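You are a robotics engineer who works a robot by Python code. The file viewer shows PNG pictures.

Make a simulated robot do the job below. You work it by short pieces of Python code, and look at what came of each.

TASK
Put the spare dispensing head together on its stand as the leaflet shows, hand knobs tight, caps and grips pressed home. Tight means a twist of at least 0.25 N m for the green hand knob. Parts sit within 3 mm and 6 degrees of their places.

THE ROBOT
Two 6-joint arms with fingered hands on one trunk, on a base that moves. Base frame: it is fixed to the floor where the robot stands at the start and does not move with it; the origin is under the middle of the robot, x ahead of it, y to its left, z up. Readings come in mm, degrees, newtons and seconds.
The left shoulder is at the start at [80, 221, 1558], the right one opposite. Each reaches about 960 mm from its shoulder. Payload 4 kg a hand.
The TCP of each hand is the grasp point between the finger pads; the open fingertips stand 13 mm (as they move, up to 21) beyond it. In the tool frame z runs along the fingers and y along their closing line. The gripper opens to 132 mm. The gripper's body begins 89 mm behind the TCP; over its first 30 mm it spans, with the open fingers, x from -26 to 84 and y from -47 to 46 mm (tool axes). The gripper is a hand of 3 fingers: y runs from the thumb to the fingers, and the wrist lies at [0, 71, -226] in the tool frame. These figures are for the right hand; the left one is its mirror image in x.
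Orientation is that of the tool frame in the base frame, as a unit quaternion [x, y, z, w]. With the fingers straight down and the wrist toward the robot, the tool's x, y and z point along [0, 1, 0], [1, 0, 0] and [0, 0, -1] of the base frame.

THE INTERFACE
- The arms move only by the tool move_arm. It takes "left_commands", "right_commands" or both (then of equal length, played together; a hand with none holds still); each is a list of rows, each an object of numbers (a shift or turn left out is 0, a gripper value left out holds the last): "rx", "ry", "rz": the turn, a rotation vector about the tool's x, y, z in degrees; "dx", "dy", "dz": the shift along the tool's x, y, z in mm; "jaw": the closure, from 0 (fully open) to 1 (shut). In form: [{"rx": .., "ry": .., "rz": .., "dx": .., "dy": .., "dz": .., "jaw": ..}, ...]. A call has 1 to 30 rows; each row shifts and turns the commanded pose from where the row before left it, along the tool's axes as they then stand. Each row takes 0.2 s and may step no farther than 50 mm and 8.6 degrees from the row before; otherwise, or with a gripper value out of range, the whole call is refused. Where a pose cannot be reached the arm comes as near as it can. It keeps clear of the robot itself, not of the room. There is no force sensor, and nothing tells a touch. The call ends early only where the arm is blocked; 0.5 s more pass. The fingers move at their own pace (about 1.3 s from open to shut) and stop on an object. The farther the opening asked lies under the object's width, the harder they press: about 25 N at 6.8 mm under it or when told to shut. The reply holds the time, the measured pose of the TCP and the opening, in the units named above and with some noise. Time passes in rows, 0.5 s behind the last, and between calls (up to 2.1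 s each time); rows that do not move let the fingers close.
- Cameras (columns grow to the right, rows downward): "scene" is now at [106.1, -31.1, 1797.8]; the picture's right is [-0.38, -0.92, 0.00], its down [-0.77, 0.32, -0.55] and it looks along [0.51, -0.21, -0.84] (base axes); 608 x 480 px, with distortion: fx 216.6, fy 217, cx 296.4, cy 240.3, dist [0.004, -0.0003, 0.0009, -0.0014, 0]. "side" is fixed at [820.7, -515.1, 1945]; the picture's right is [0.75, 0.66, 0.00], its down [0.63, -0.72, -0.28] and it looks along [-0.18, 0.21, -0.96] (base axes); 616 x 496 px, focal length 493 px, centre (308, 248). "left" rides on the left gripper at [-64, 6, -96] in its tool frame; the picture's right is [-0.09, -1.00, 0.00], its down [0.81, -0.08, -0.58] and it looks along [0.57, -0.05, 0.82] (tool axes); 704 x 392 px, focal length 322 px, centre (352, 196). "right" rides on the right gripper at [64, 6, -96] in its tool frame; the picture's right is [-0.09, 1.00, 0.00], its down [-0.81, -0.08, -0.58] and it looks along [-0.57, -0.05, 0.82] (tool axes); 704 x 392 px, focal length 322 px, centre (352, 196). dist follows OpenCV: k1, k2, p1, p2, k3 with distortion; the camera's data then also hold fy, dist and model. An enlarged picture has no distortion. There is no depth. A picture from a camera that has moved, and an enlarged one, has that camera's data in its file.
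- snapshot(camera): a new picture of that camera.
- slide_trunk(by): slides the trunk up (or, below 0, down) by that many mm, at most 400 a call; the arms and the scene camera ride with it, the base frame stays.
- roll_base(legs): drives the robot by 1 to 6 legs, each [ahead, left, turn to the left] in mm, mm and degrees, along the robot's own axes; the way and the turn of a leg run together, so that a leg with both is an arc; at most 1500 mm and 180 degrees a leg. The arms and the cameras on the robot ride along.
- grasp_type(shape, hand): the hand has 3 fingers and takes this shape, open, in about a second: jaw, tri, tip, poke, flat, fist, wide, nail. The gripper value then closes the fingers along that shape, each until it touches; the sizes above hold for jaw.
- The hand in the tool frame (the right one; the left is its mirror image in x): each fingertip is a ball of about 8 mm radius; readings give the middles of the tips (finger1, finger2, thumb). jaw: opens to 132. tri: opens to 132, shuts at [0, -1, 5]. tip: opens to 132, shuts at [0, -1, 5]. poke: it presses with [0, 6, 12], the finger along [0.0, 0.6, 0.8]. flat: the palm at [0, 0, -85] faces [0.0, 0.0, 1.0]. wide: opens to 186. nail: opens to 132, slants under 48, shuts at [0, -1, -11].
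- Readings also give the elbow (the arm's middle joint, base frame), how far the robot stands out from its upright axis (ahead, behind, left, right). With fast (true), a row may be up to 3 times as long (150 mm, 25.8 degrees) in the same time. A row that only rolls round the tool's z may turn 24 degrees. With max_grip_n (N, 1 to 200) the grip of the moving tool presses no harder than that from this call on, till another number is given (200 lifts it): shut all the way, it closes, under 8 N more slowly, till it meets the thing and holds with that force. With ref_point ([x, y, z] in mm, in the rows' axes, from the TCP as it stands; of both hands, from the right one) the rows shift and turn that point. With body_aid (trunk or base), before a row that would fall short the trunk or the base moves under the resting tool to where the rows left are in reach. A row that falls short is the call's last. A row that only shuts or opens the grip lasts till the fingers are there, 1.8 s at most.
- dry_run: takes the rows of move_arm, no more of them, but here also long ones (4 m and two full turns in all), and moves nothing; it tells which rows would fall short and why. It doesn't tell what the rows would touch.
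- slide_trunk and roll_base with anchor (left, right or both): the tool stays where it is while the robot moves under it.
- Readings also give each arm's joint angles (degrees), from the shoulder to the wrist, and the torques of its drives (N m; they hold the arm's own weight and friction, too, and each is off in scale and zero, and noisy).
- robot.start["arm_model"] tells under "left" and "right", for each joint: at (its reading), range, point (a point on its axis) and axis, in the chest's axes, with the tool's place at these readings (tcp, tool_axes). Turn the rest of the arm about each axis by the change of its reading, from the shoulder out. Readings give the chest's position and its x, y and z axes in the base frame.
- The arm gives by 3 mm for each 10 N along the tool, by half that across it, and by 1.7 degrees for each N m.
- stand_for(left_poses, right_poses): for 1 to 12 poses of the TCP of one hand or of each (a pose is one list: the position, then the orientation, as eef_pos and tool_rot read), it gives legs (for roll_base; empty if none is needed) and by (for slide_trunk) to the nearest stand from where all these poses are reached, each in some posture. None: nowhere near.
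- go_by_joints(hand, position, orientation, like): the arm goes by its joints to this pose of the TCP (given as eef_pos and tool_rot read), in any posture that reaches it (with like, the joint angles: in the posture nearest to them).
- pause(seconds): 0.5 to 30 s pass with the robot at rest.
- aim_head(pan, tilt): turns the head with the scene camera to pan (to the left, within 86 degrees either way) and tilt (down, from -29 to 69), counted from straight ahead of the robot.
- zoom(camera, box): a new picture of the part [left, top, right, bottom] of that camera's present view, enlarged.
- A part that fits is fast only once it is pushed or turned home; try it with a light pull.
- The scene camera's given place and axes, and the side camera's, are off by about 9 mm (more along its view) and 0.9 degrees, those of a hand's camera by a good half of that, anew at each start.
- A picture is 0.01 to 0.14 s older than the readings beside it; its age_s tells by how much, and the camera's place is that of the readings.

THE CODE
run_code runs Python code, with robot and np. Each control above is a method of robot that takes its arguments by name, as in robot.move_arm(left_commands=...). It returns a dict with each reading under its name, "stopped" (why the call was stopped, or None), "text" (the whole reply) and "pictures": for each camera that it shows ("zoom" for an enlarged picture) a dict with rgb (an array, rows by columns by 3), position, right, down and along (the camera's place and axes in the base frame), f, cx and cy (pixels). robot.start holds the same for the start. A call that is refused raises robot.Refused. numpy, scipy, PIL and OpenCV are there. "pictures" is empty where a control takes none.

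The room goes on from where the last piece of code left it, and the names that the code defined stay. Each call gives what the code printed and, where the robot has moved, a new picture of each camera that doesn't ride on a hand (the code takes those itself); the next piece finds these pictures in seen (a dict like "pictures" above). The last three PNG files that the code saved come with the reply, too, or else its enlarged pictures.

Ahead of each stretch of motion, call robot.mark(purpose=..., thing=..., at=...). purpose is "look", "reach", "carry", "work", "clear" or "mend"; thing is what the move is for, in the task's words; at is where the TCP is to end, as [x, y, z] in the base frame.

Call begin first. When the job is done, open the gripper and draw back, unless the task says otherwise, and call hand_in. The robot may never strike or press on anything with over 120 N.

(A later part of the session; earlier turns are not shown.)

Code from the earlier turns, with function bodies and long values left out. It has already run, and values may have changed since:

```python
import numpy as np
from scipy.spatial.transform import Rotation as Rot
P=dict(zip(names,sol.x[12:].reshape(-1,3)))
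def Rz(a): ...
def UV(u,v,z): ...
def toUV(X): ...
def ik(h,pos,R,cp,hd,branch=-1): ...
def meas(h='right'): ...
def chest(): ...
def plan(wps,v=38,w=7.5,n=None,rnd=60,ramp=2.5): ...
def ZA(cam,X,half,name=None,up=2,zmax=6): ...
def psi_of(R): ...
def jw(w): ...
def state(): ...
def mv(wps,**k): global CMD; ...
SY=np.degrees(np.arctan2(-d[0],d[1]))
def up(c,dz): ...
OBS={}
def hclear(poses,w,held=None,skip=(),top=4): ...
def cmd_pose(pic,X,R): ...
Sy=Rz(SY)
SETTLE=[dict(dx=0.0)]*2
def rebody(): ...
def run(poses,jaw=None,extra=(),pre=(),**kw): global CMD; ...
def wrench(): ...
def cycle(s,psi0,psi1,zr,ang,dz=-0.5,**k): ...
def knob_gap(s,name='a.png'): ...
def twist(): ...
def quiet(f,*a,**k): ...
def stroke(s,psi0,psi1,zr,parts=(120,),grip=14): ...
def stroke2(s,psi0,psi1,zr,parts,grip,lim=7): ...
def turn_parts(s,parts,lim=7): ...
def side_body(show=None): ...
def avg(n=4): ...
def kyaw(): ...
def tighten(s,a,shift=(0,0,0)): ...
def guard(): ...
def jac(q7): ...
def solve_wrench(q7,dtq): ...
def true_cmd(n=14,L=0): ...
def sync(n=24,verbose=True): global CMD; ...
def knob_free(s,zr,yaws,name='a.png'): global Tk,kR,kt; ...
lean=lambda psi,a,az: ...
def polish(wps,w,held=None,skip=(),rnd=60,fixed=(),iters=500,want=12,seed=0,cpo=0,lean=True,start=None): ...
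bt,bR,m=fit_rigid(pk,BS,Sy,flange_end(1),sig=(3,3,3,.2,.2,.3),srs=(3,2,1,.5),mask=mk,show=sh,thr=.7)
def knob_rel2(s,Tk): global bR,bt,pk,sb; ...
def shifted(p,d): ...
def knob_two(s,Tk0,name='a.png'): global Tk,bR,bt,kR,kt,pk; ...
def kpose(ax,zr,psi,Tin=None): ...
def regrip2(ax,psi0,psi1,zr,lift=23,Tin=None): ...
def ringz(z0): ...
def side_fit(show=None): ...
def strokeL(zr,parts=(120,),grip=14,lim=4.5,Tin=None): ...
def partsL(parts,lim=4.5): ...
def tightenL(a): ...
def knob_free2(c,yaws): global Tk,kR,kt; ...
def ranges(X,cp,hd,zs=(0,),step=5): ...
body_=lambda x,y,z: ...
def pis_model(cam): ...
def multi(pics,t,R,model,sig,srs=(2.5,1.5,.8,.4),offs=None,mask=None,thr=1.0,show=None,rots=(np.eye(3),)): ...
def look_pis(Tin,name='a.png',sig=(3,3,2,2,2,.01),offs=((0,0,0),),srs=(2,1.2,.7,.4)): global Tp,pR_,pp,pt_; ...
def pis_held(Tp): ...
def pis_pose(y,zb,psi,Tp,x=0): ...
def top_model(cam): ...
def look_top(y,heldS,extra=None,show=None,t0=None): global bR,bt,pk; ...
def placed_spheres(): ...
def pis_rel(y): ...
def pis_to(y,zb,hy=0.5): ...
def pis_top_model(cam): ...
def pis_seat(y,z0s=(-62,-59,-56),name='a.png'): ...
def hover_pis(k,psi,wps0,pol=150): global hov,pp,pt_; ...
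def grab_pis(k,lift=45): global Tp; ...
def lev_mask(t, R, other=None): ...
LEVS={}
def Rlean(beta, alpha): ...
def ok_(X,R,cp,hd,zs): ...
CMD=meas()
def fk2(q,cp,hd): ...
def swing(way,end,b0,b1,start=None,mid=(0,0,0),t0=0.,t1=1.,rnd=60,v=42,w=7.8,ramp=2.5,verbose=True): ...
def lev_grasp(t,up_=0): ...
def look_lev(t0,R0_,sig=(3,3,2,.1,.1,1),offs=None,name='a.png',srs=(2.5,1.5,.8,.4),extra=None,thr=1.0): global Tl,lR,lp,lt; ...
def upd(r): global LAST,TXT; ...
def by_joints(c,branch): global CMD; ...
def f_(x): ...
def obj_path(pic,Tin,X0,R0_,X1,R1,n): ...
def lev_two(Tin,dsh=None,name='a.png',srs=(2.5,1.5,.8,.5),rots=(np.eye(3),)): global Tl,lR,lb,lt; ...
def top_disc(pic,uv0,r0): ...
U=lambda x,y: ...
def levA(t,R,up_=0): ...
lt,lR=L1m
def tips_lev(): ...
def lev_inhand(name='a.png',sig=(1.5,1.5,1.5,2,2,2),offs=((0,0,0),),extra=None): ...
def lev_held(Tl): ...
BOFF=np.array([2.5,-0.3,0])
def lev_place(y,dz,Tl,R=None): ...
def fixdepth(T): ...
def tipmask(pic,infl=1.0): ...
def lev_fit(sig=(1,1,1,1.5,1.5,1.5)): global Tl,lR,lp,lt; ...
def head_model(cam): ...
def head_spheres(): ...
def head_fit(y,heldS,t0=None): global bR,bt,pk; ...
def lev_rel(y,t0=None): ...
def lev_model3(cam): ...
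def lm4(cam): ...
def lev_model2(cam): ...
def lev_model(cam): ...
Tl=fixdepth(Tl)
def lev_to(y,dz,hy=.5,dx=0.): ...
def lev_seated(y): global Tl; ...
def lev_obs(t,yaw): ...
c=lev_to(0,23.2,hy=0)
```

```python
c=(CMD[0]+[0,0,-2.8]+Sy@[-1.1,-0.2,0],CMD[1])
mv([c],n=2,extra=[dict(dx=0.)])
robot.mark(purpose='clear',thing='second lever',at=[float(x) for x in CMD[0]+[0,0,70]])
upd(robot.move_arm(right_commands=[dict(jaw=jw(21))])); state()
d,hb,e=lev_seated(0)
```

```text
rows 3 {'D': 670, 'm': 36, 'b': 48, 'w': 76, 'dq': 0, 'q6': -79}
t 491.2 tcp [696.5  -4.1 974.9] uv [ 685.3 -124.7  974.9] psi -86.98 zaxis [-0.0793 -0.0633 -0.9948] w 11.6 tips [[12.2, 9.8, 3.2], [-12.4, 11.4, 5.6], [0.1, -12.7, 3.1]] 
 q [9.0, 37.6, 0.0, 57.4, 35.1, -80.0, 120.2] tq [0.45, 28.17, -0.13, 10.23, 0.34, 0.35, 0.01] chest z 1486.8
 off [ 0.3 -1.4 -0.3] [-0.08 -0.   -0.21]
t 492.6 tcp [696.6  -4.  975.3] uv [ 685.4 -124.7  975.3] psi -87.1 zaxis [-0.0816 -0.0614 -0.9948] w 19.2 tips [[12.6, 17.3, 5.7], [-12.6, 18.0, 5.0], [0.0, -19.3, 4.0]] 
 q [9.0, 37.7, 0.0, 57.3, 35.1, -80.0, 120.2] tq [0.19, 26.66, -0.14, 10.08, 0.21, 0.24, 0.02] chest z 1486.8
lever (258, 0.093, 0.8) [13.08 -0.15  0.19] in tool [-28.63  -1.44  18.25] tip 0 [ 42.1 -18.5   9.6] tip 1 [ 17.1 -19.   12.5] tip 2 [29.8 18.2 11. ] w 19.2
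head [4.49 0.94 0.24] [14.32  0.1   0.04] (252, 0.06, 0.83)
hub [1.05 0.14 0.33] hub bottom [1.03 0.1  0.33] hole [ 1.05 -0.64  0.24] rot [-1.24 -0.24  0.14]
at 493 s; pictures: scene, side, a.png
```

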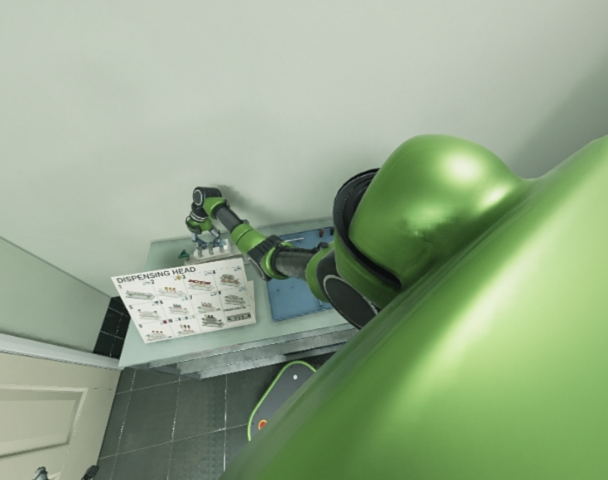

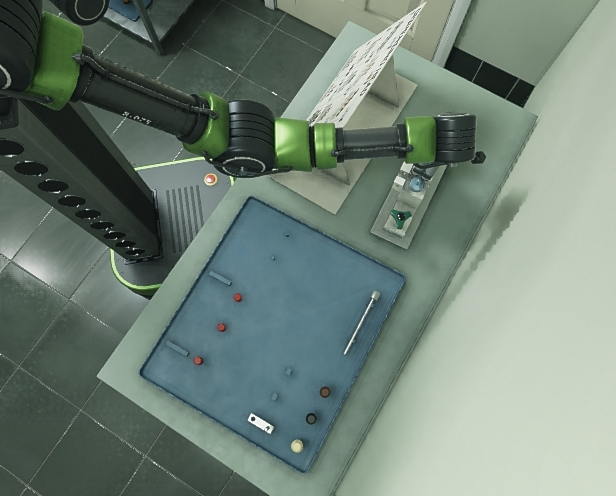

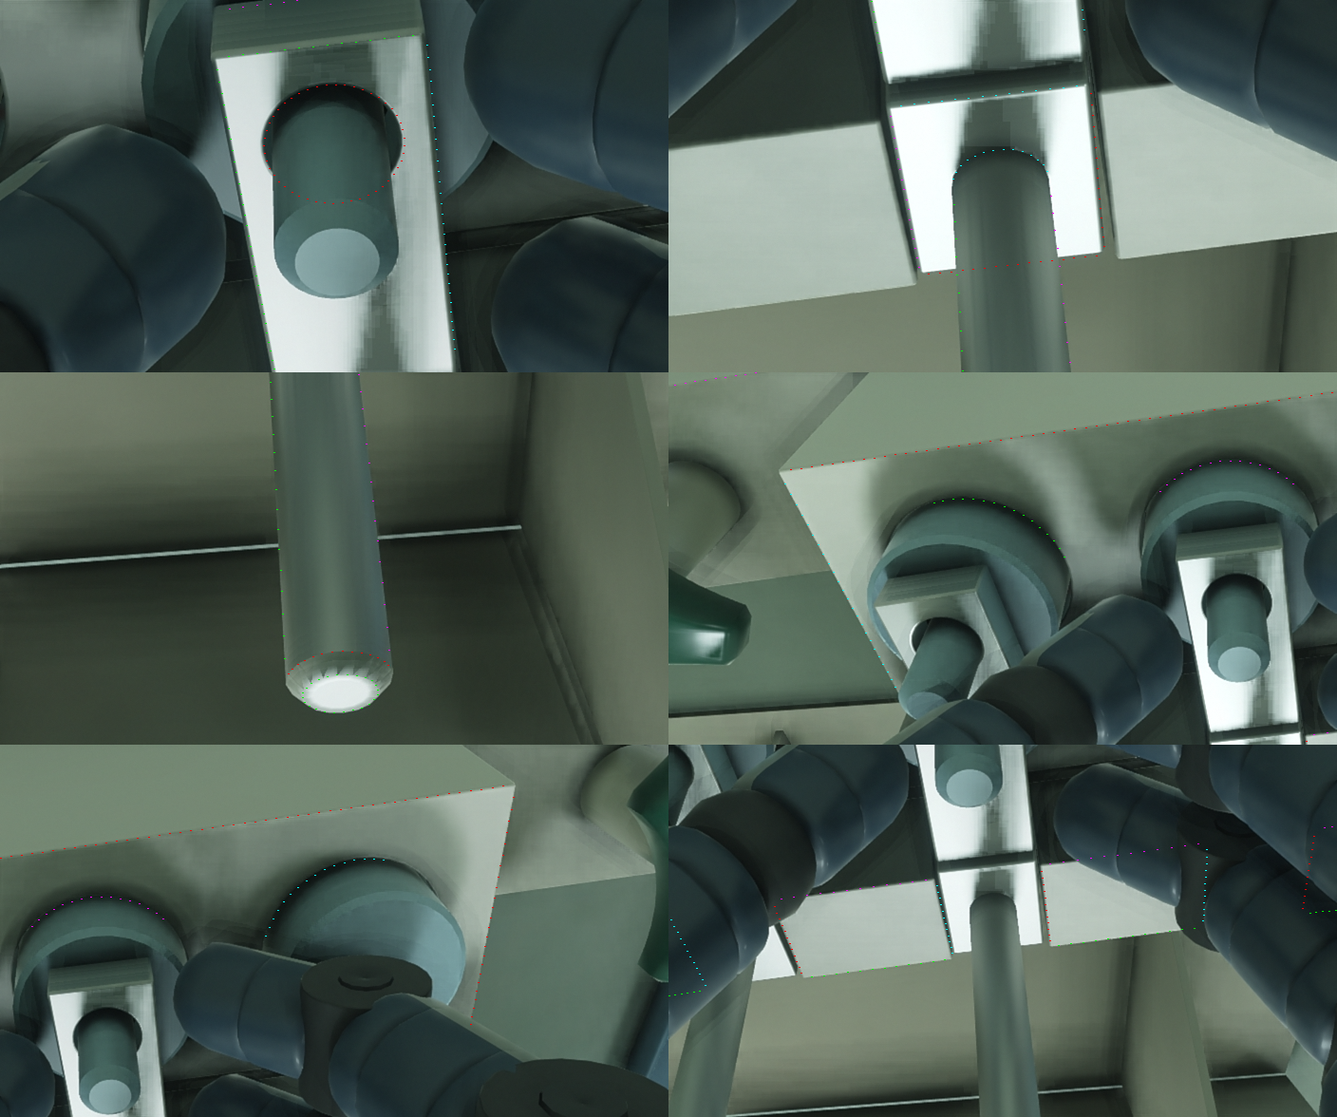

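```python
LEVD=[44,0]
OBS['lM']=lev_obs(body_(-36,0,11.1)+Sy@BOFF,SY)
sync(40)
t2,R2=LEVS['lev3']; t2=t2+[0.,0.,0]
hov=levA(t2,R2,62)
poses,qs=swing([CMD[0]+[0,0,105],UV(710,-430,1050)],hov,-1,-1,mid=(0,0,0),t0=.12,t1=.95,rnd=50)
print([ (p-CMD[0]).round(1).tolist() for p,R in poses[:5]],[ (p-hov[0]).round(1).tolist() for p,R in poses[-5:]])
print(hclear(poses,19.5), hclear(poses[3:],30))
```

```text
sync n 40 rms 0.93 drift [0.26 0.1  0.46] [-0.05 -0.01 -0.06] meas-cmd [ 0.13 -1.38 -0.38  0.06  0.14 -0.28]
rows 36 margin 30 board,wall [44. 79.] max dq [ 3.  4. 12.  3.  0.  8.] J6 near 0 [-79.2 -79.2] qmax 117.0
[[0.1, 0.1, 3.7], [0.0, 0.0, 18.4], [0.0, 0.0, 53.3], [2.3, -8.7, 87.6], [5.6, -21.5, 97.2]] [[0.5, 80.5, 34.1], [0.4, 57.6, 24.4], [0.2, 30.6, 13.0], [0.1, 7.6, 3.2], [0.0, 0.0, 0.0]]
[('pR', 1.9), ('lM', 2.8), ('pM', 2.9), ('body', 2.9)] [('lev3', 18.9), ('lM', 40.4), ('lL', 51.9), ('pR', 62.6)]
at 493 s; pictures: scene, side
```

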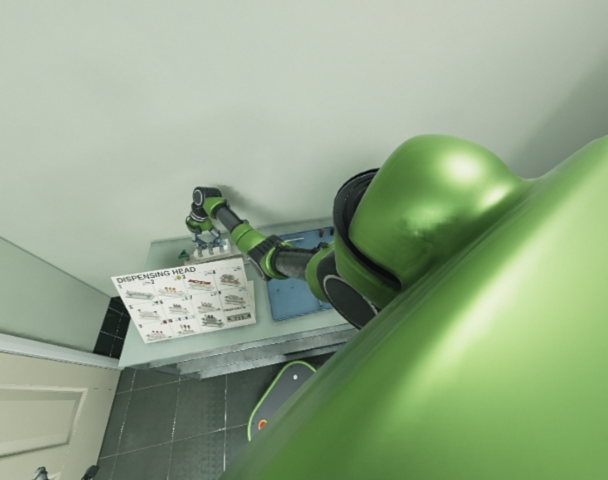

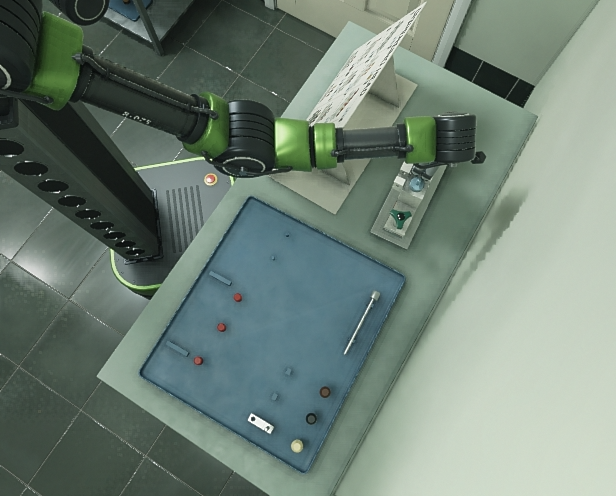

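```python
robot.mark(purpose='reach',thing='third lever',at=[float(x) for x in levA(t2,R2,0)[0]])
n=len(poses); jaw=[jw(21)]*3+[jw(30)]*(n-3)
run(poses,jaw=jaw,extra=SETTLE)
sync(40)
sh=look_lev(t2,R2,offs=[(0,0,0),(3,0,0),(-3,0,0),(0,3,0),(0,-3,0)])
VG2={k:ZA('right',P[k]*[1,1,0]+[0,0,855],30) for k in('black','cream','brown')}
g=cmd_pose(lp[0],*levA(lt,Rz(192.42)))
print(g[0],CMD[0], hclear(plan([CMD,g],20),30))
```

```text
rows 38 {'D': 663, 'm': 30, 'b': 44, 'w': 79, 'dq': 12, 'q6': -80}
t 501.6 tcp [ 771.9 -638.   906.3] uv [ 649.7 -762.1  906.3] psi 92.54 zaxis [-0.0086  0.0413 -0.9991] w 30.9 tips [[11.8, 22.5, 5.2], [-12.0, 23.4, 4.4], [-0.5, -25.2, 3.5]] 
 q [64.6, 15.7, 0.0, 80.7, -34.1, -80.1, -114.2] tq [0.09, 18.26, -0.16, 10.47, -0.39, 0.18, -0.01] chest z 1485.5
 off [ 0.4 -2.7 -1.7] [-0.07 -0.05  0.12]
sync n 40 rms 0.96 drift [-0.33 -0.32 -0.87] [0.09 0.13 0.01] meas-cmd [ 0.68 -2.38 -0.86 -0.17 -0.18  0.11]
lever [ 799.43 -632.29  837.88] [-1.6753e+02 -7.0000e-02  3.8000e-01] (213, 0.035, 0.94) grip point in tool [-29.29  -1.9   29.66]
[ 770.49003108 -635.93104041  848.02068637] [ 771.22255223 -635.6173609   907.16252306] [('lev3', 6.0), ('tray', 6.9), ('black', 68.5), ('cream', 71.4)]
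at 502 s; pictures: scene, side, a.png
```

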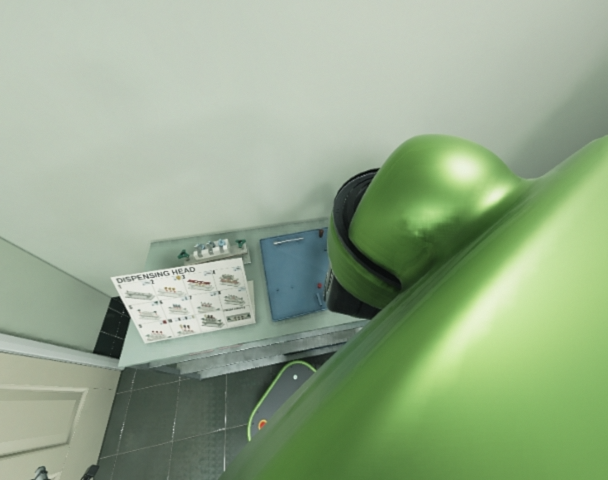

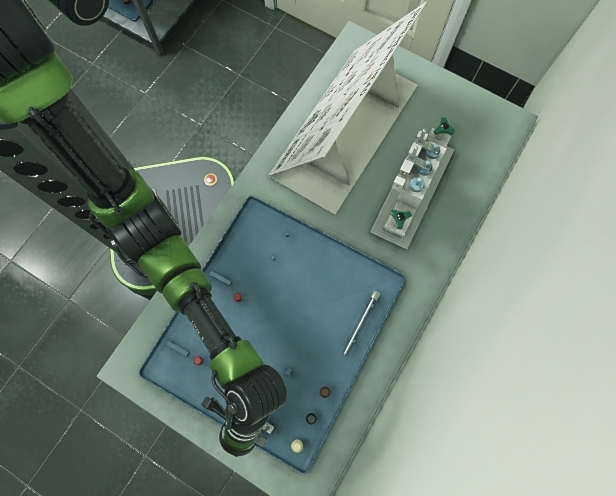

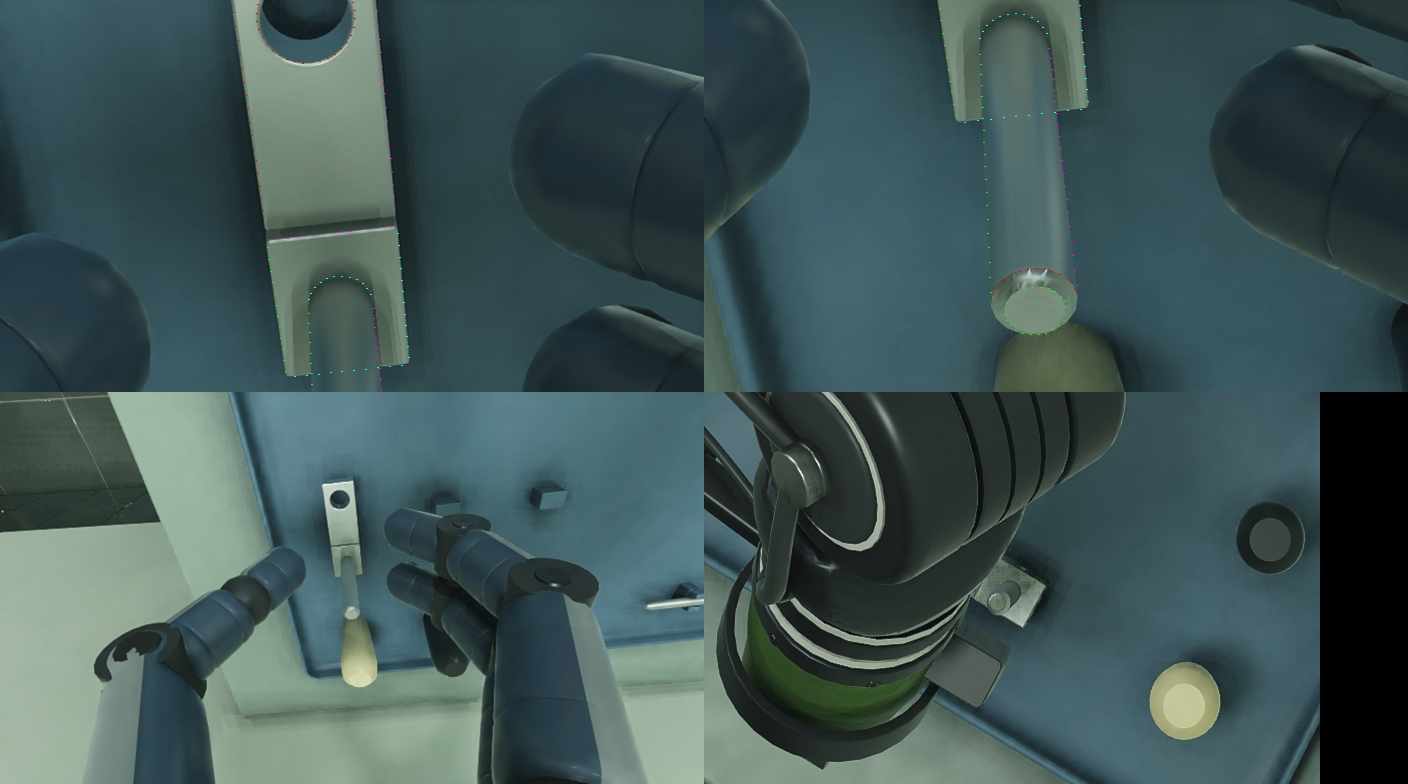

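```python
lt2=lt.copy()
mv([up(g,-1)],v=22,extra=SETTLE)
sh=look_lev(lt2,Rz(192.42),offs=[(0,0,0),(2,0,0),(-2,0,0),(0,2,0),(0,-2,0)]); tips_lev()
VG3={k:ZA('right',P[k]*[1,1,0]+[0,0,855],30) for k in('cream','black')}
g=cmd_pose(lp[0],*levA(lt,Rz(192.44))); d=g[0]-CMD[0]; print(d.round(2))
```

```text
rows 7 {'D': 634, 'm': 35, 'b': 282, 'w': 147, 'dq': 4, 'q6': -80}
t 503.2 tcp [ 770.6 -636.9  843.4] uv [ 648.6 -760.8  843.4] psi 92.42 zaxis [-0.0131  0.0468 -0.9988] w 30.9 tips [[11.8, 22.5, 5.2], [-12.0, 23.4, 4.4], [-0.5, -25.2, 3.5]] 
 q [64.8, 16.7, 0.0, 68.9, -35.1, -71.2, -108.2] tq [0.82, 19.4, -0.15, 9.46, -0.36, 0.23, -0.04] chest z 1485.5
 off [ 0.1 -1.  -3.6] [-0.05  0.22  0.11]
lever [ 801.55 -630.07  835.41] [-1.6757e+02 -1.5000e-01  2.3000e-01] (195, 0.038, 0.95) grip point in tool [-30.34   0.66 -31.94]
 tip 0 [ 42.5 -23.5   2.3] tip 1 [ 18.6 -24.4   2.9] tip 2 [30.1 24.2  1.6] w 30.9
[ 0.44 -0.57  2.47]
at 503 s; pictures: scene, side, a.png
```

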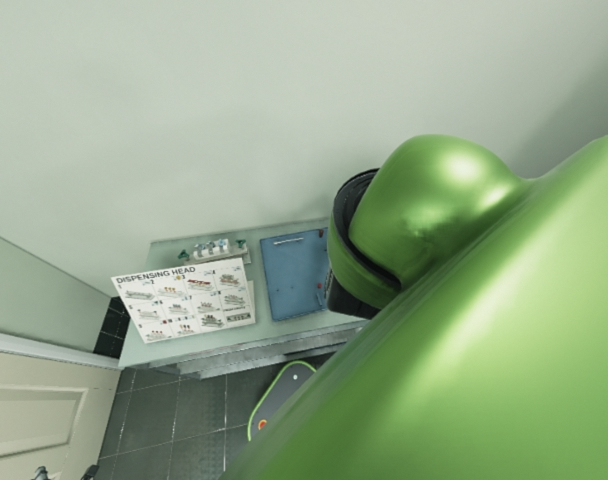

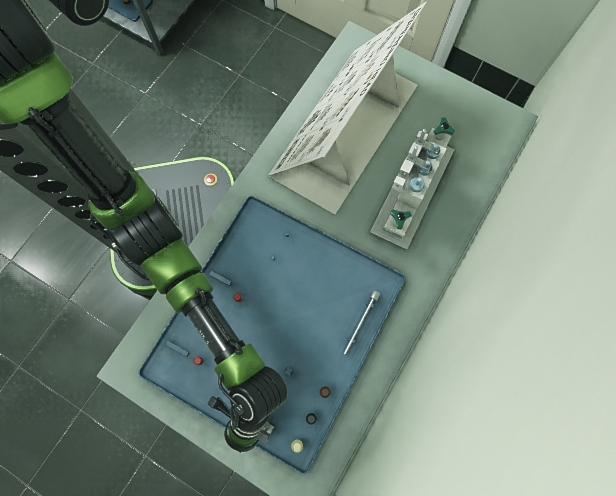

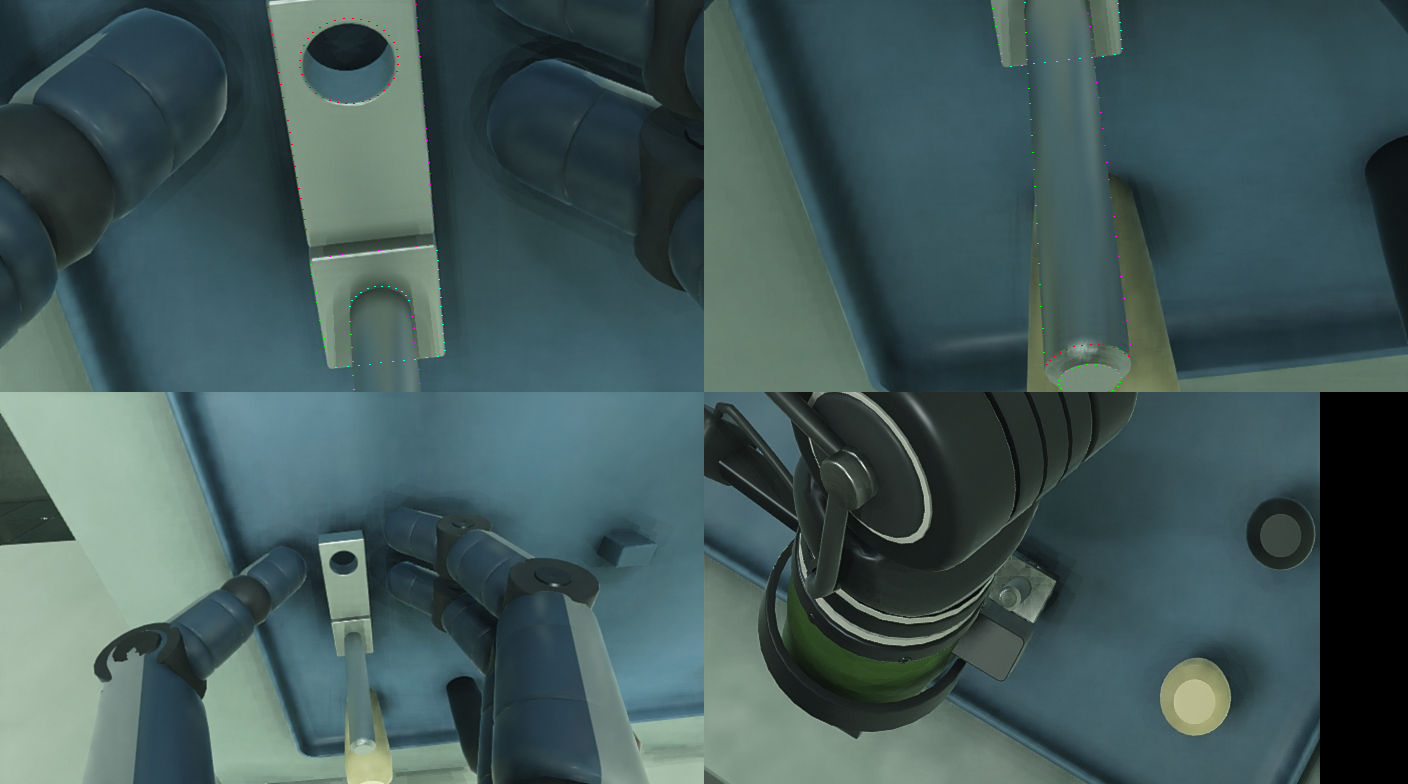

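```python
sync(40)
h=meas()[0]-CMD[0]; print(h)
dz=2.5+ (h[2]+1.2)*.7
run([(CMD[0]+[0.2,-0.3,max(dz,0.8)],CMD[1])],jaw=[jw(23)],extra=SETTLE)
sh=look_lev(lt,Rz(192.42),offs=[(0,0,0),(2,0,0),(-2,0,0),(0,2,0),(0,-2,0)]); tips_lev()
g=cmd_pose(lp[0],*levA(lt,Rz(192.44))); d=g[0]-CMD[0]; print(d.round(2))
```

```text
sync n 40 rms 1.0 drift [ 0.29  0.14 -0.02] [-0.11 -0.05 -0.03] meas-cmd [-0.18 -1.11 -3.6   0.06  0.27  0.13]
[-0.17897261 -1.10521463 -3.60325607]
rows 3 {'D': 634, 'm': 43, 'b': 282, 'w': 148, 'dq': 0, 'q6': -72}
t 504.3 tcp [ 770.2 -636.2  845.2] uv [ 648.3 -760.1  845.2] psi 92.53 zaxis [-0.0134  0.0488 -0.9987] w 22.8 tips [[12.1, 19.1, 4.9], [-11.8, 18.9, 4.9], [0.3, -19.9, 3.8]] 
 q [64.8, 16.6, 0.0, 69.4, -35.0, -71.6, -108.5] tq [0.25, 18.48, -0.09, 9.67, -0.41, 0.21, 0.01] chest z 1485.5
 off [-0.8 -0.1 -2.6] [0.17 0.28 0.25]
lever [ 801.06 -631.87  837.5 ] [-1.6754e+02 -9.0000e-02  3.0000e-01] (185, 0.034, 0.93) grip point in tool [-30.58   0.14 -30.29]
 tip 0 [ 43.  -20.6   4.1] tip 1 [ 19.1 -20.4   3.9] tip 2 [31.2 18.4  3.2] w 22.8
[ 0.81 -0.99  0.83]
at 504 s; pictures: scene, side, a.png
```

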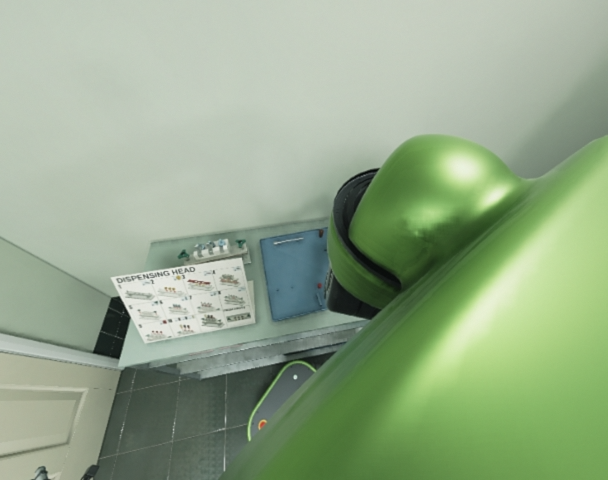

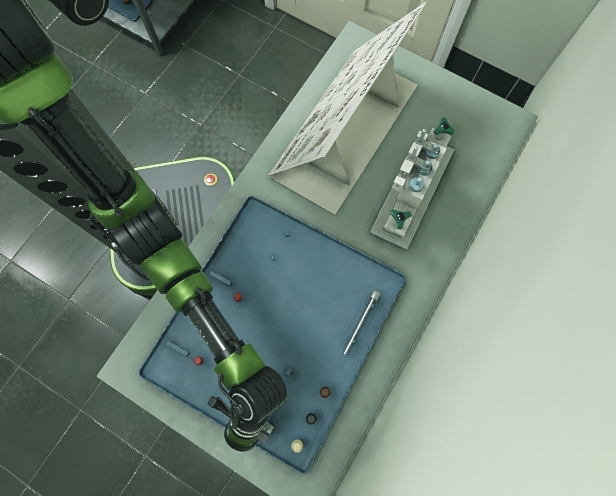

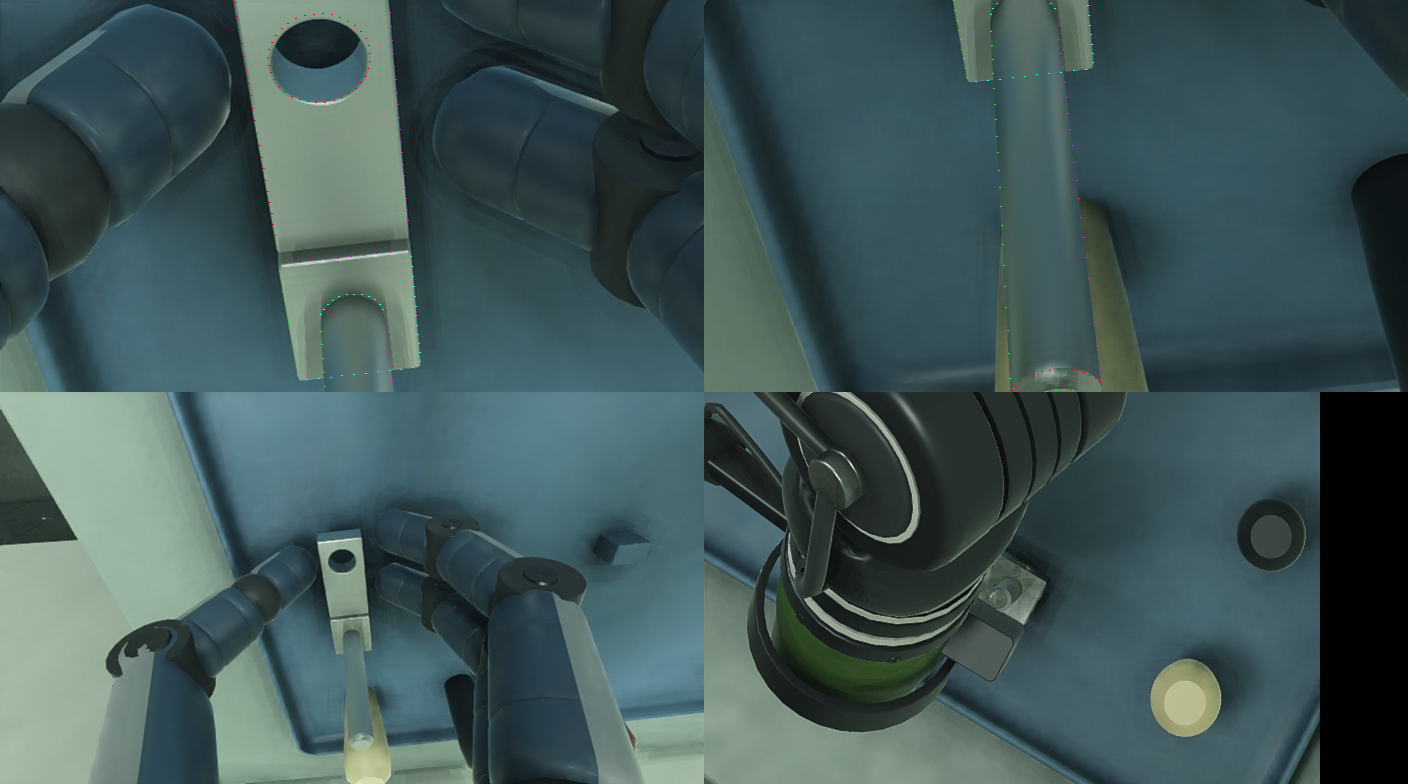

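```python
run([(CMD[0]+[0.5,-0.7,0.3],CMD[1])],jaw=[jw(21)],extra=[dict(jaw=1.0)],max_grip_n=14)
sh=lev_inhand()
sync(40)
OBS.pop('lev3')
# the hub sags about 3 degrees once it hangs free
Rs=Rot.from_euler('Y',-3,degrees=True).as_matrix(); Tp=(Tl[0]+Tl[1]@(np.array([30,0,5.])-Rs@[30,0,5.]),Tl[1]@Rs)
hov=lev_place(-44,33,Tp); print(toUV(hov[0]),psi_of(hov[1]),ik('right',*hov,*chest(),-1)['q'])
poses,qs=swing([CMD[0]+[0,0,120],UV(710,-430,1050),hov[0]+[0,0,62]],hov,-1,-1,mid=(0,0,0),t0=.08,t1=.86,rnd=50)
print(hclear(poses,14,held=lev_held(Tl),top=6), hclear(poses[3:-3],14,held=lev_held(Tl)))
print([ (p-CMD[0]).round(1).tolist() for p,R in poses[:4]],[ (p-hov[0]).round(1).tolist() for p,R in poses[-5:]])
```

```text
rows 2 {'D': 634, 'm': 43, 'b': 282, 'w': 147, 'dq': 0, 'q6': -72}
t 505.7 tcp [ 772.7 -636.8  846. ] uv [ 650.6 -761.1  846. ] psi 92.53 zaxis [-0.0134  0.0488 -0.9987] w 13.7 tips [[11.9, 12.9, 4.8], [-11.8, 14.2, 4.9], [0.0, -14.6, 3.5]] 
 q [64.9, 16.8, 0.0, 69.2, -35.0, -71.6, -108.6] tq [0.24, 19.92, -0.16, 10.11, -0.42, 0.27, 0.02] chest z 1485.5
 off [ 1.2 -0.  -2.1] [0.17 0.28 0.25]
lever [ 801.93 -631.63  837.95] [-166.5     0.5    -0.31] (185, 0.033, 0.94) grip point in tool [-30.67   2.   -29.92]
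 tip 0 [ 42.2 -13.7   3.9] tip 1 [ 18.5 -14.6   3.9] tip 2 [30.8 14.   3.5] w 13.7
sync n 40 rms 0.97 drift [-0.13 -0.25  0.08] [ 0.1  -0.12  0.06] meas-cmd [ 1.35  0.25 -2.2   0.07  0.41  0.19]
[ 688.2183548  -166.38779607  999.11917523] -86.53237045721177 [ 11.83795346  33.52704568  68.27330071  33.58039996 -86.653691
 120.28019015]
rows 36 margin 28 board,wall [55. 77.] max dq [ 3.  4. 12.  3.  1.  9.] J6 near 0 [-71.7 -71.7] qmax 118.0
[('pR', 2.7), ('tray', 4.4), ('body', 7.7), ('pM', 18.4), ('lM', 18.6), ('lL', 38.1)] [('lM', 44.6), ('pR', 52.2), ('body', 59.4), ('cream', 69.5)]
[[0.0, -0.0, 6.8], [0.0, -0.0, 30.2], [0.0, 0.0, 67.9], [0.0, 1.6, 86.8]] [[13.8, -52.5, 59.7], [3.6, -13.6, 58.0], [0.0, 0.0, 24.9], [0.0, 0.0, 5.5], [0.0, 0.0, 0.0]]
at 506 s; pictures: scene, side, a.png
```

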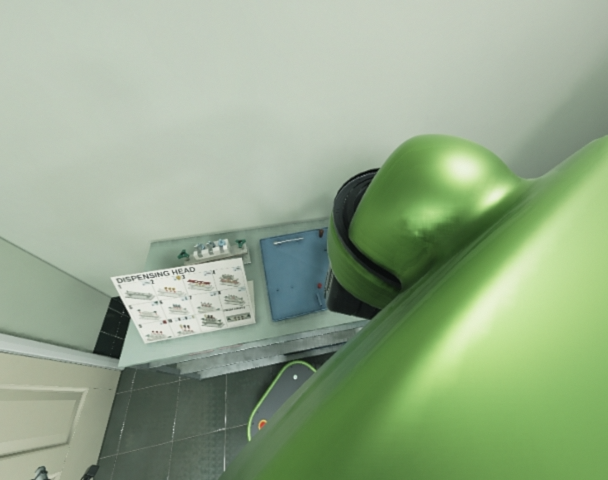

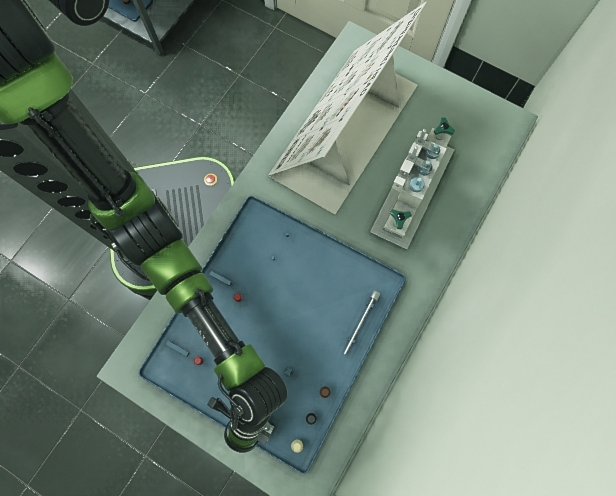

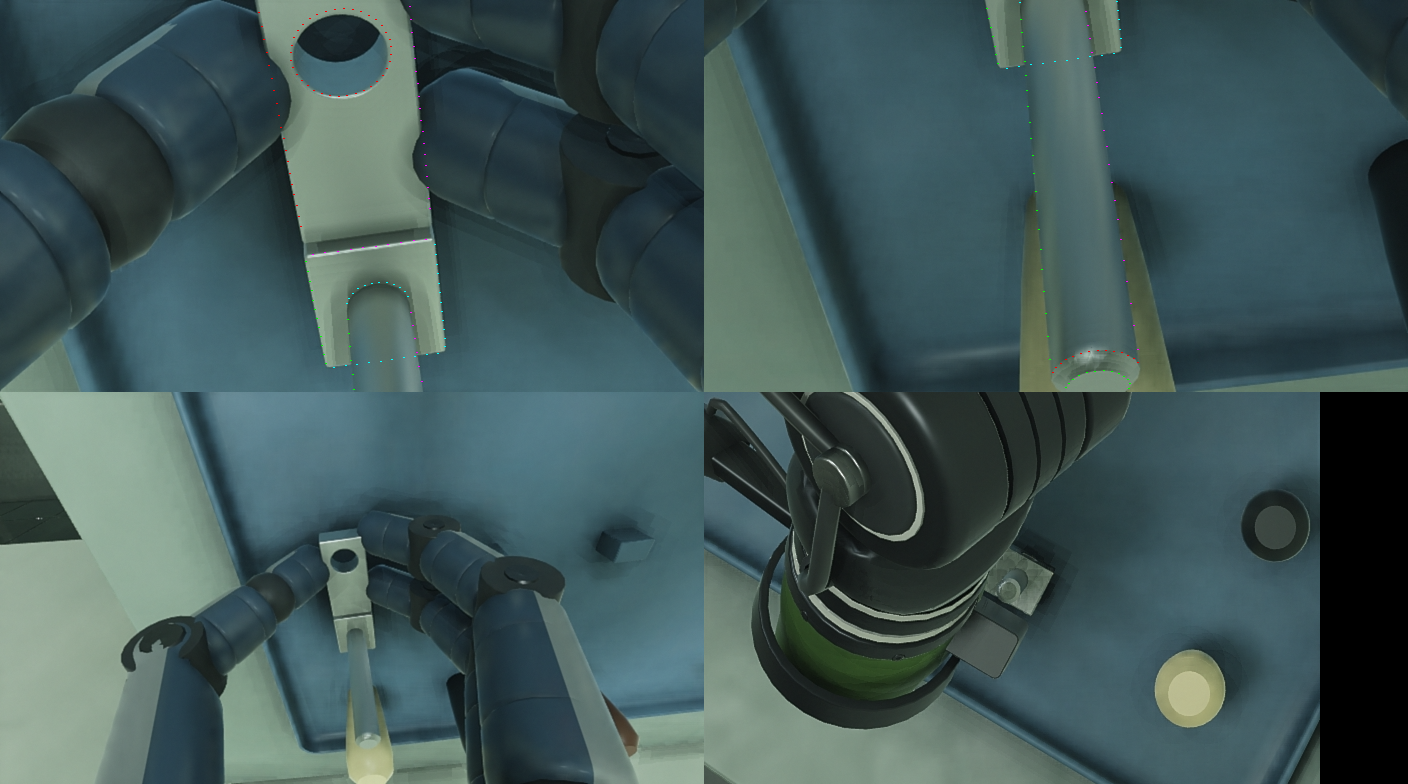

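```python
robot.mark(purpose='carry',thing='third lever',at=[float(x) for x in lev_place(-44,5,Tp)[0]])
run(poses,extra=SETTLE)
sync(40)
Tl=Tp
d,hb,e=lev_rel(-44,None)
```

```text
rows 38 {'D': 637, 'm': 28, 'b': 55, 'w': 77, 'dq': 12, 'q6': -87}
t 514.6 tcp [710.  -45.7 999.6] uv [ 691.3 -168.1  999.6] psi -86.44 zaxis [-0.0446 -0.0656 -0.9968] w 13.7 tips [[12.2, 13.4, 5.1], [-11.2, 13.2, 5.3], [0.4, -14.9, 3.8]] 
 q [12.2, 33.2, 0.0, 69.4, 34.0, -87.4, 120.4] tq [0.28, 25.28, -0.12, 10.78, 0.26, 0.3, 0.0] chest z 1486.1
 off [ 3.4 -1.1  0.5] [0.36 0.26 0.09]
sync n 40 rms 0.98 drift [ 0.71  0.25 -0.18] [-0.02  0.02  0.07] meas-cmd [ 2.65 -1.35  0.66  0.38  0.25  0.02]
lever (235, 0.086, 0.85) [13.57 -0.07  1.07] in tool [-31.25  -0.91  10.22] tip 0 [ 43.6 -14.3   4.1] tip 1 [ 20.2 -13.9   4.9] tip 2 [31.9 14.1  4.4] w 13.7
head [ 4.37  0.29 -0.06] [14.14  0.38  0.09] (230, 0.083, 0.81)
hub [ 0.42 -0.25 32.41] hub bottom [ 0.23 -0.33 32.41] hole [ 0.43 -0.6  31.79] rot [-0.57 -0.45  0.98]
at 515 s; pictures: scene, side, a.png
```

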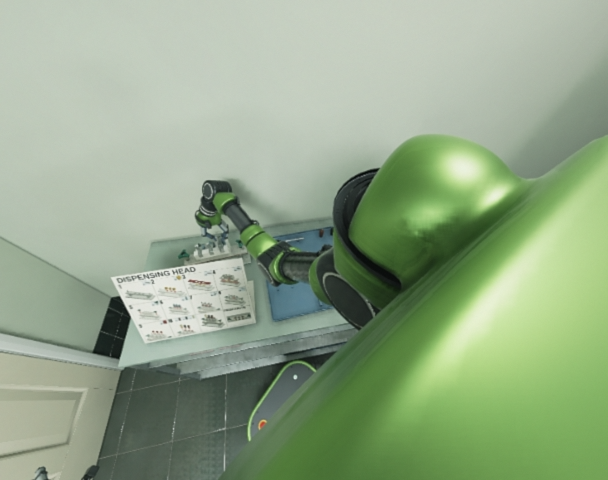

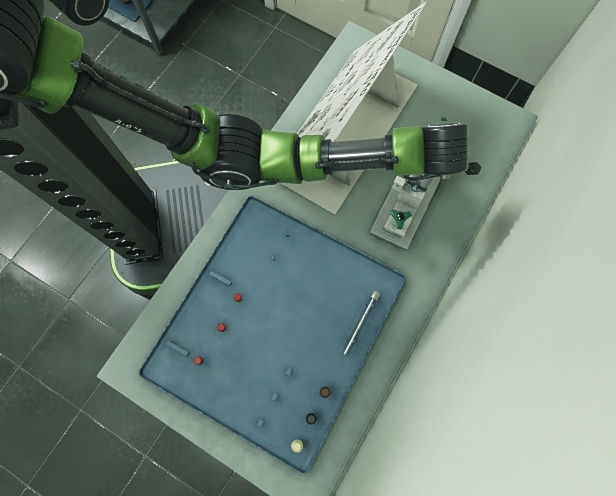

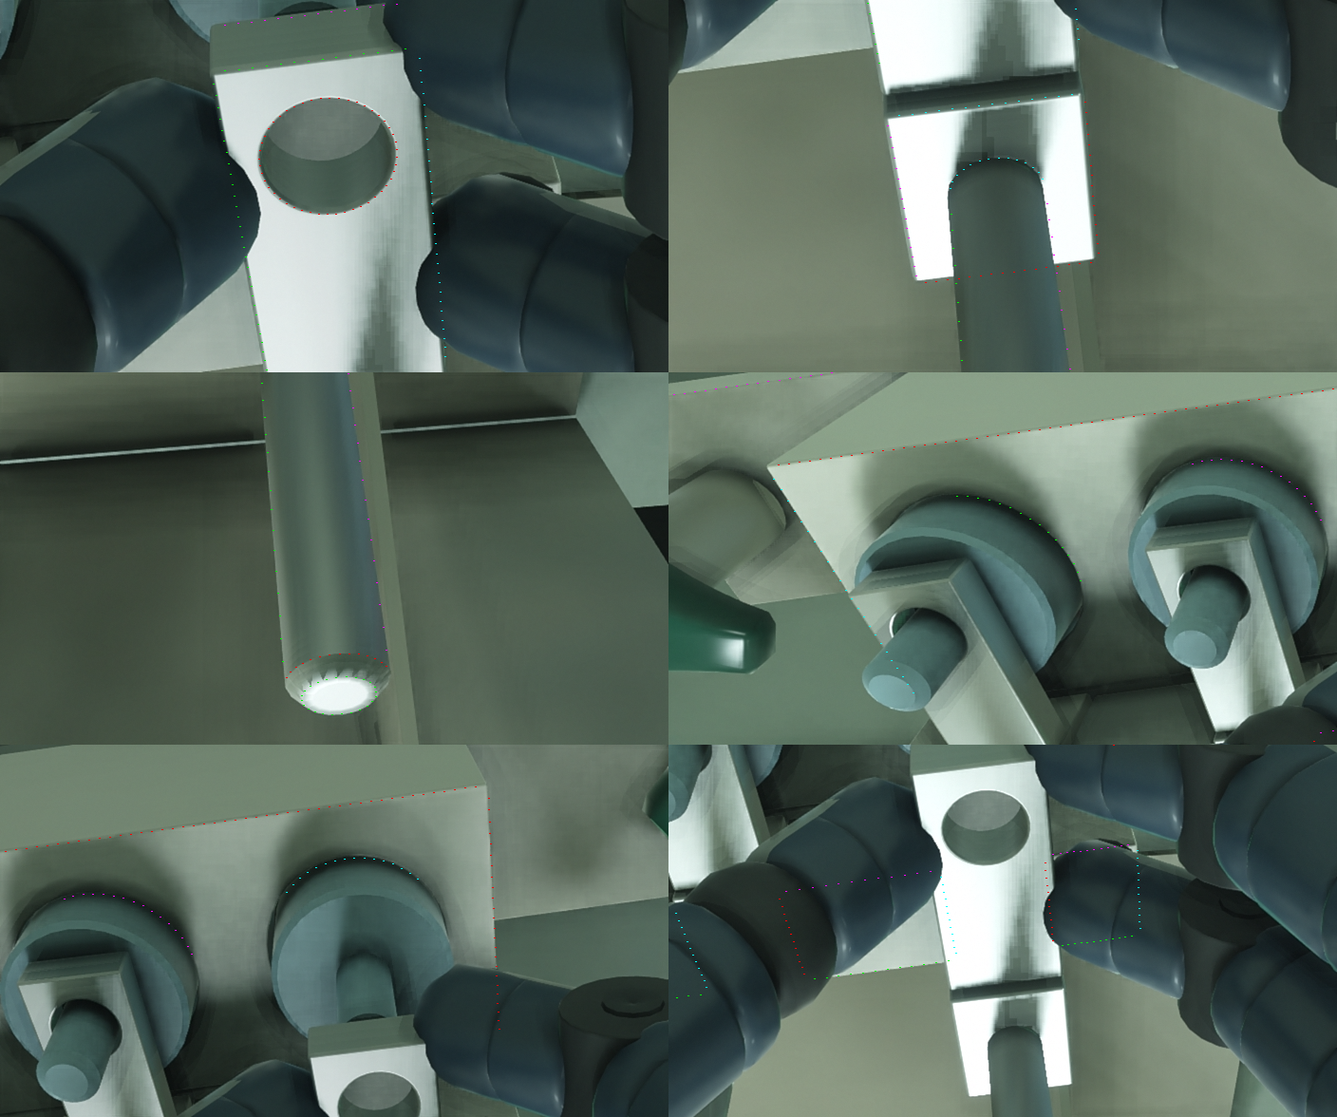

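```python
c=lev_to(-44,24,hy=.5); print((c[0]-CMD[0]).round(2),np.degrees(Rot.from_matrix(c[1]@CMD[1].T).as_rotvec()).round(2))
mv([c],n=3,extra=SETTLE)
d,hb,e=lev_rel(-44,bt)
```

```text
[ 0.67 -0.32 -7.87] [ 0.67 -0.84  0.57]
rows 5 {'D': 638, 'm': 29, 'b': 53, 'w': 77, 'dq': 1, 'q6': -86}
t 516.0 tcp [708.9 -44.5 991.2] uv [ 690.5 -166.7  991.2] psi -85.9 zaxis [-0.0289 -0.0599 -0.9978] w 13.7 tips [[12.2, 13.4, 5.1], [-11.2, 13.2, 5.3], [0.4, -14.9, 3.8]] 
 q [12.1, 32.7, 0.0, 68.8, 33.9, -86.0, 119.0] tq [0.79, 26.36, -0.13, 10.16, 0.29, 0.31, -0.03] chest z 1486.1
 off [0.9 0.2 0.1] [0.05 0.23 0.04]
lever (230, 0.077, 0.87) [14.15  0.11 -0.34] in tool [-31.16  -0.92  10.42] tip 0 [ 43.5 -14.3   4. ] tip 1 [ 20.1 -13.9   4.9] tip 2 [31.9 14.1  4.3] w 13.7
head [ 3.73 -0.4  -1.24] [14.2   0.31 -0.03] (210, 0.075, 0.78)
hub [ 1.21  0.46 23.53] hub bottom [ 1.26  0.42 23.53] hole [ 1.2   0.43 23.72] rot [-0.06 -0.2  -0.31]
at 516 s; pictures: scene, side, a.png
```

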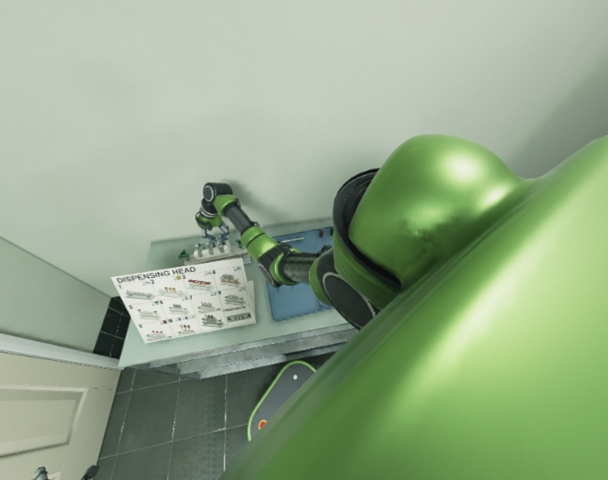

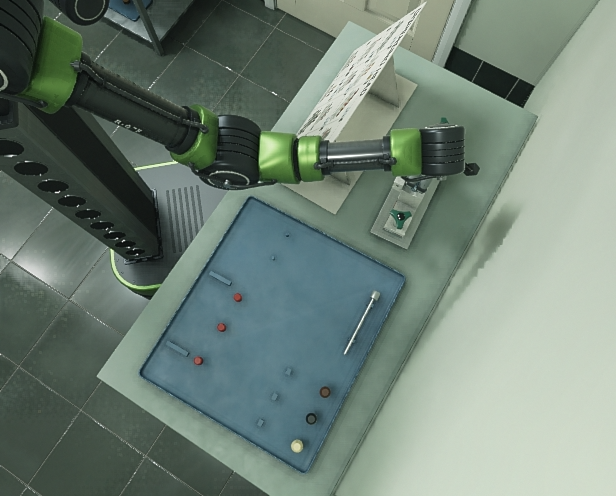

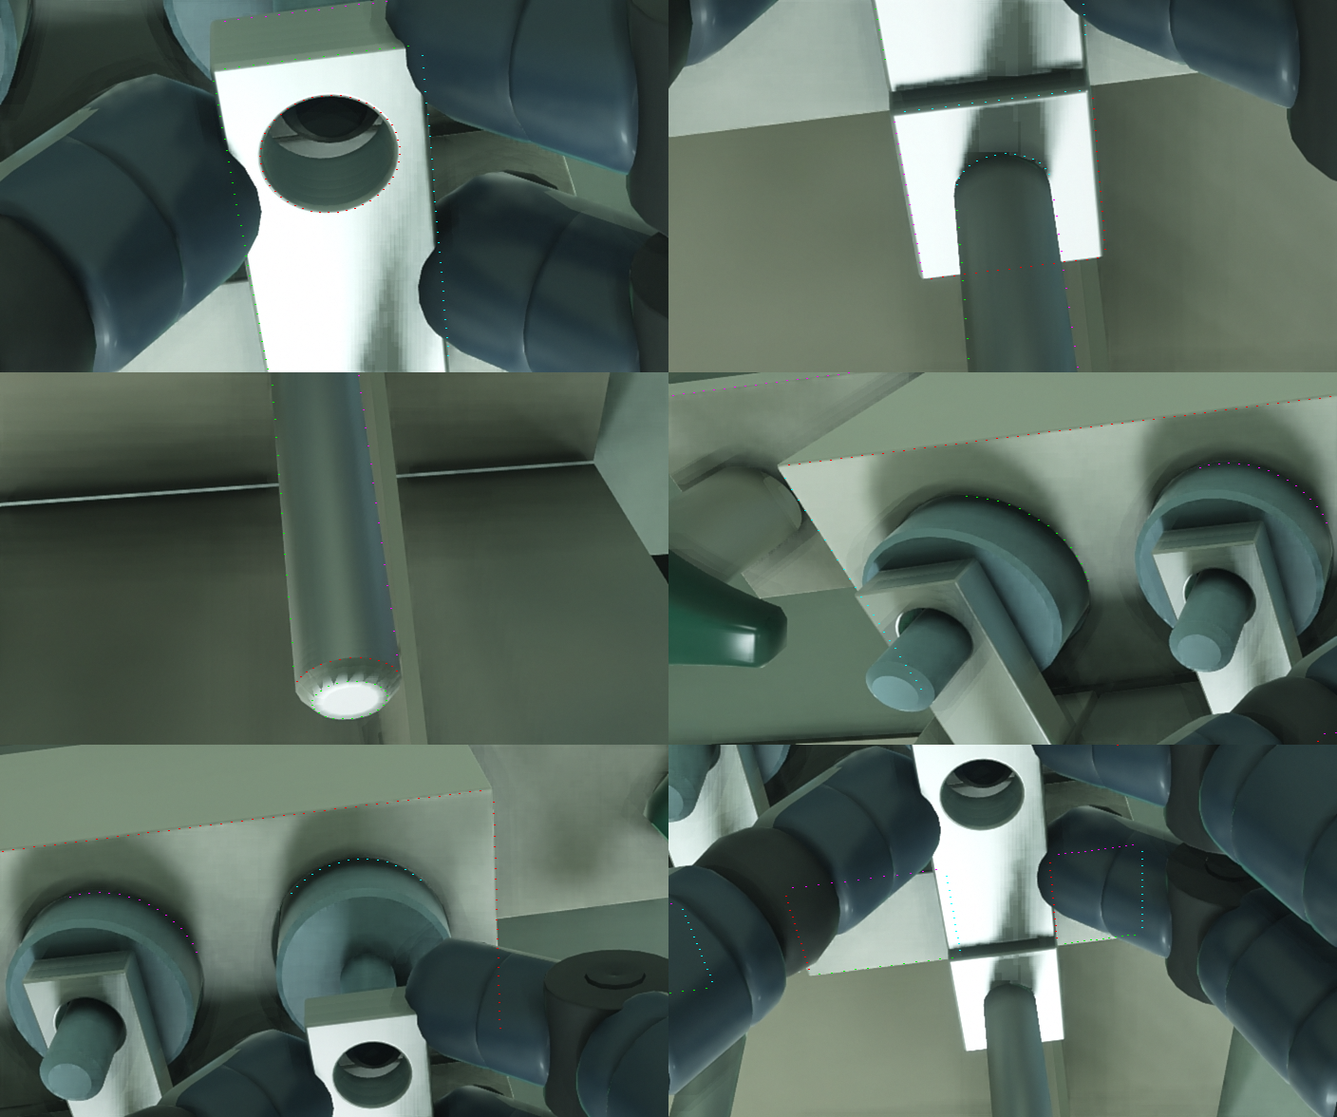

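```python
mv([(CMD[0]+Sy@[-1.3,-0.1,-0.9],CMD[1])],n=2,extra=SETTLE)
d,hb,e=lev_rel(-44,bt)
```

```text
rows 4 {'D': 637, 'm': 30, 'b': 53, 'w': 78, 'dq': 0, 'q6': -85}
t 516.8 tcp [708.5 -44.1 991.6] uv [ 690.1 -166.2  991.6] psi -86.01 zaxis [-0.0289 -0.0599 -0.9978] w 13.7 tips [[12.2, 13.4, 5.1], [-11.2, 13.2, 5.3], [0.4, -14.9, 3.8]] 
 q [12.0, 32.5, 0.0, 69.1, 33.9, -86.0, 119.1] tq [0.2, 25.34, -0.06, 10.44, 0.25, 0.27, 0.02] chest z 1486.1
 off [1.7 1.  1.4] [ 0.05  0.22 -0.07]
lever (230, 0.082, 0.91) [14.2   0.09 -0.27] in tool [-31.21  -0.91  10.35] tip 0 [ 43.5 -14.3   4. ] tip 1 [ 20.2 -13.9   4.9] tip 2 [31.9 14.1  4.3] w 13.7
head [ 3.83 -0.41 -0.64] [14.23  0.33 -0.08] (212, 0.078, 0.82)
hub [ 0.12  0.47 23.39] hub bottom [ 0.16  0.42 23.39] hole [ 0.12  0.45 23.51] rot [-0.04 -0.24 -0.19]
at 517 s; pictures: scene, side, a.png
```

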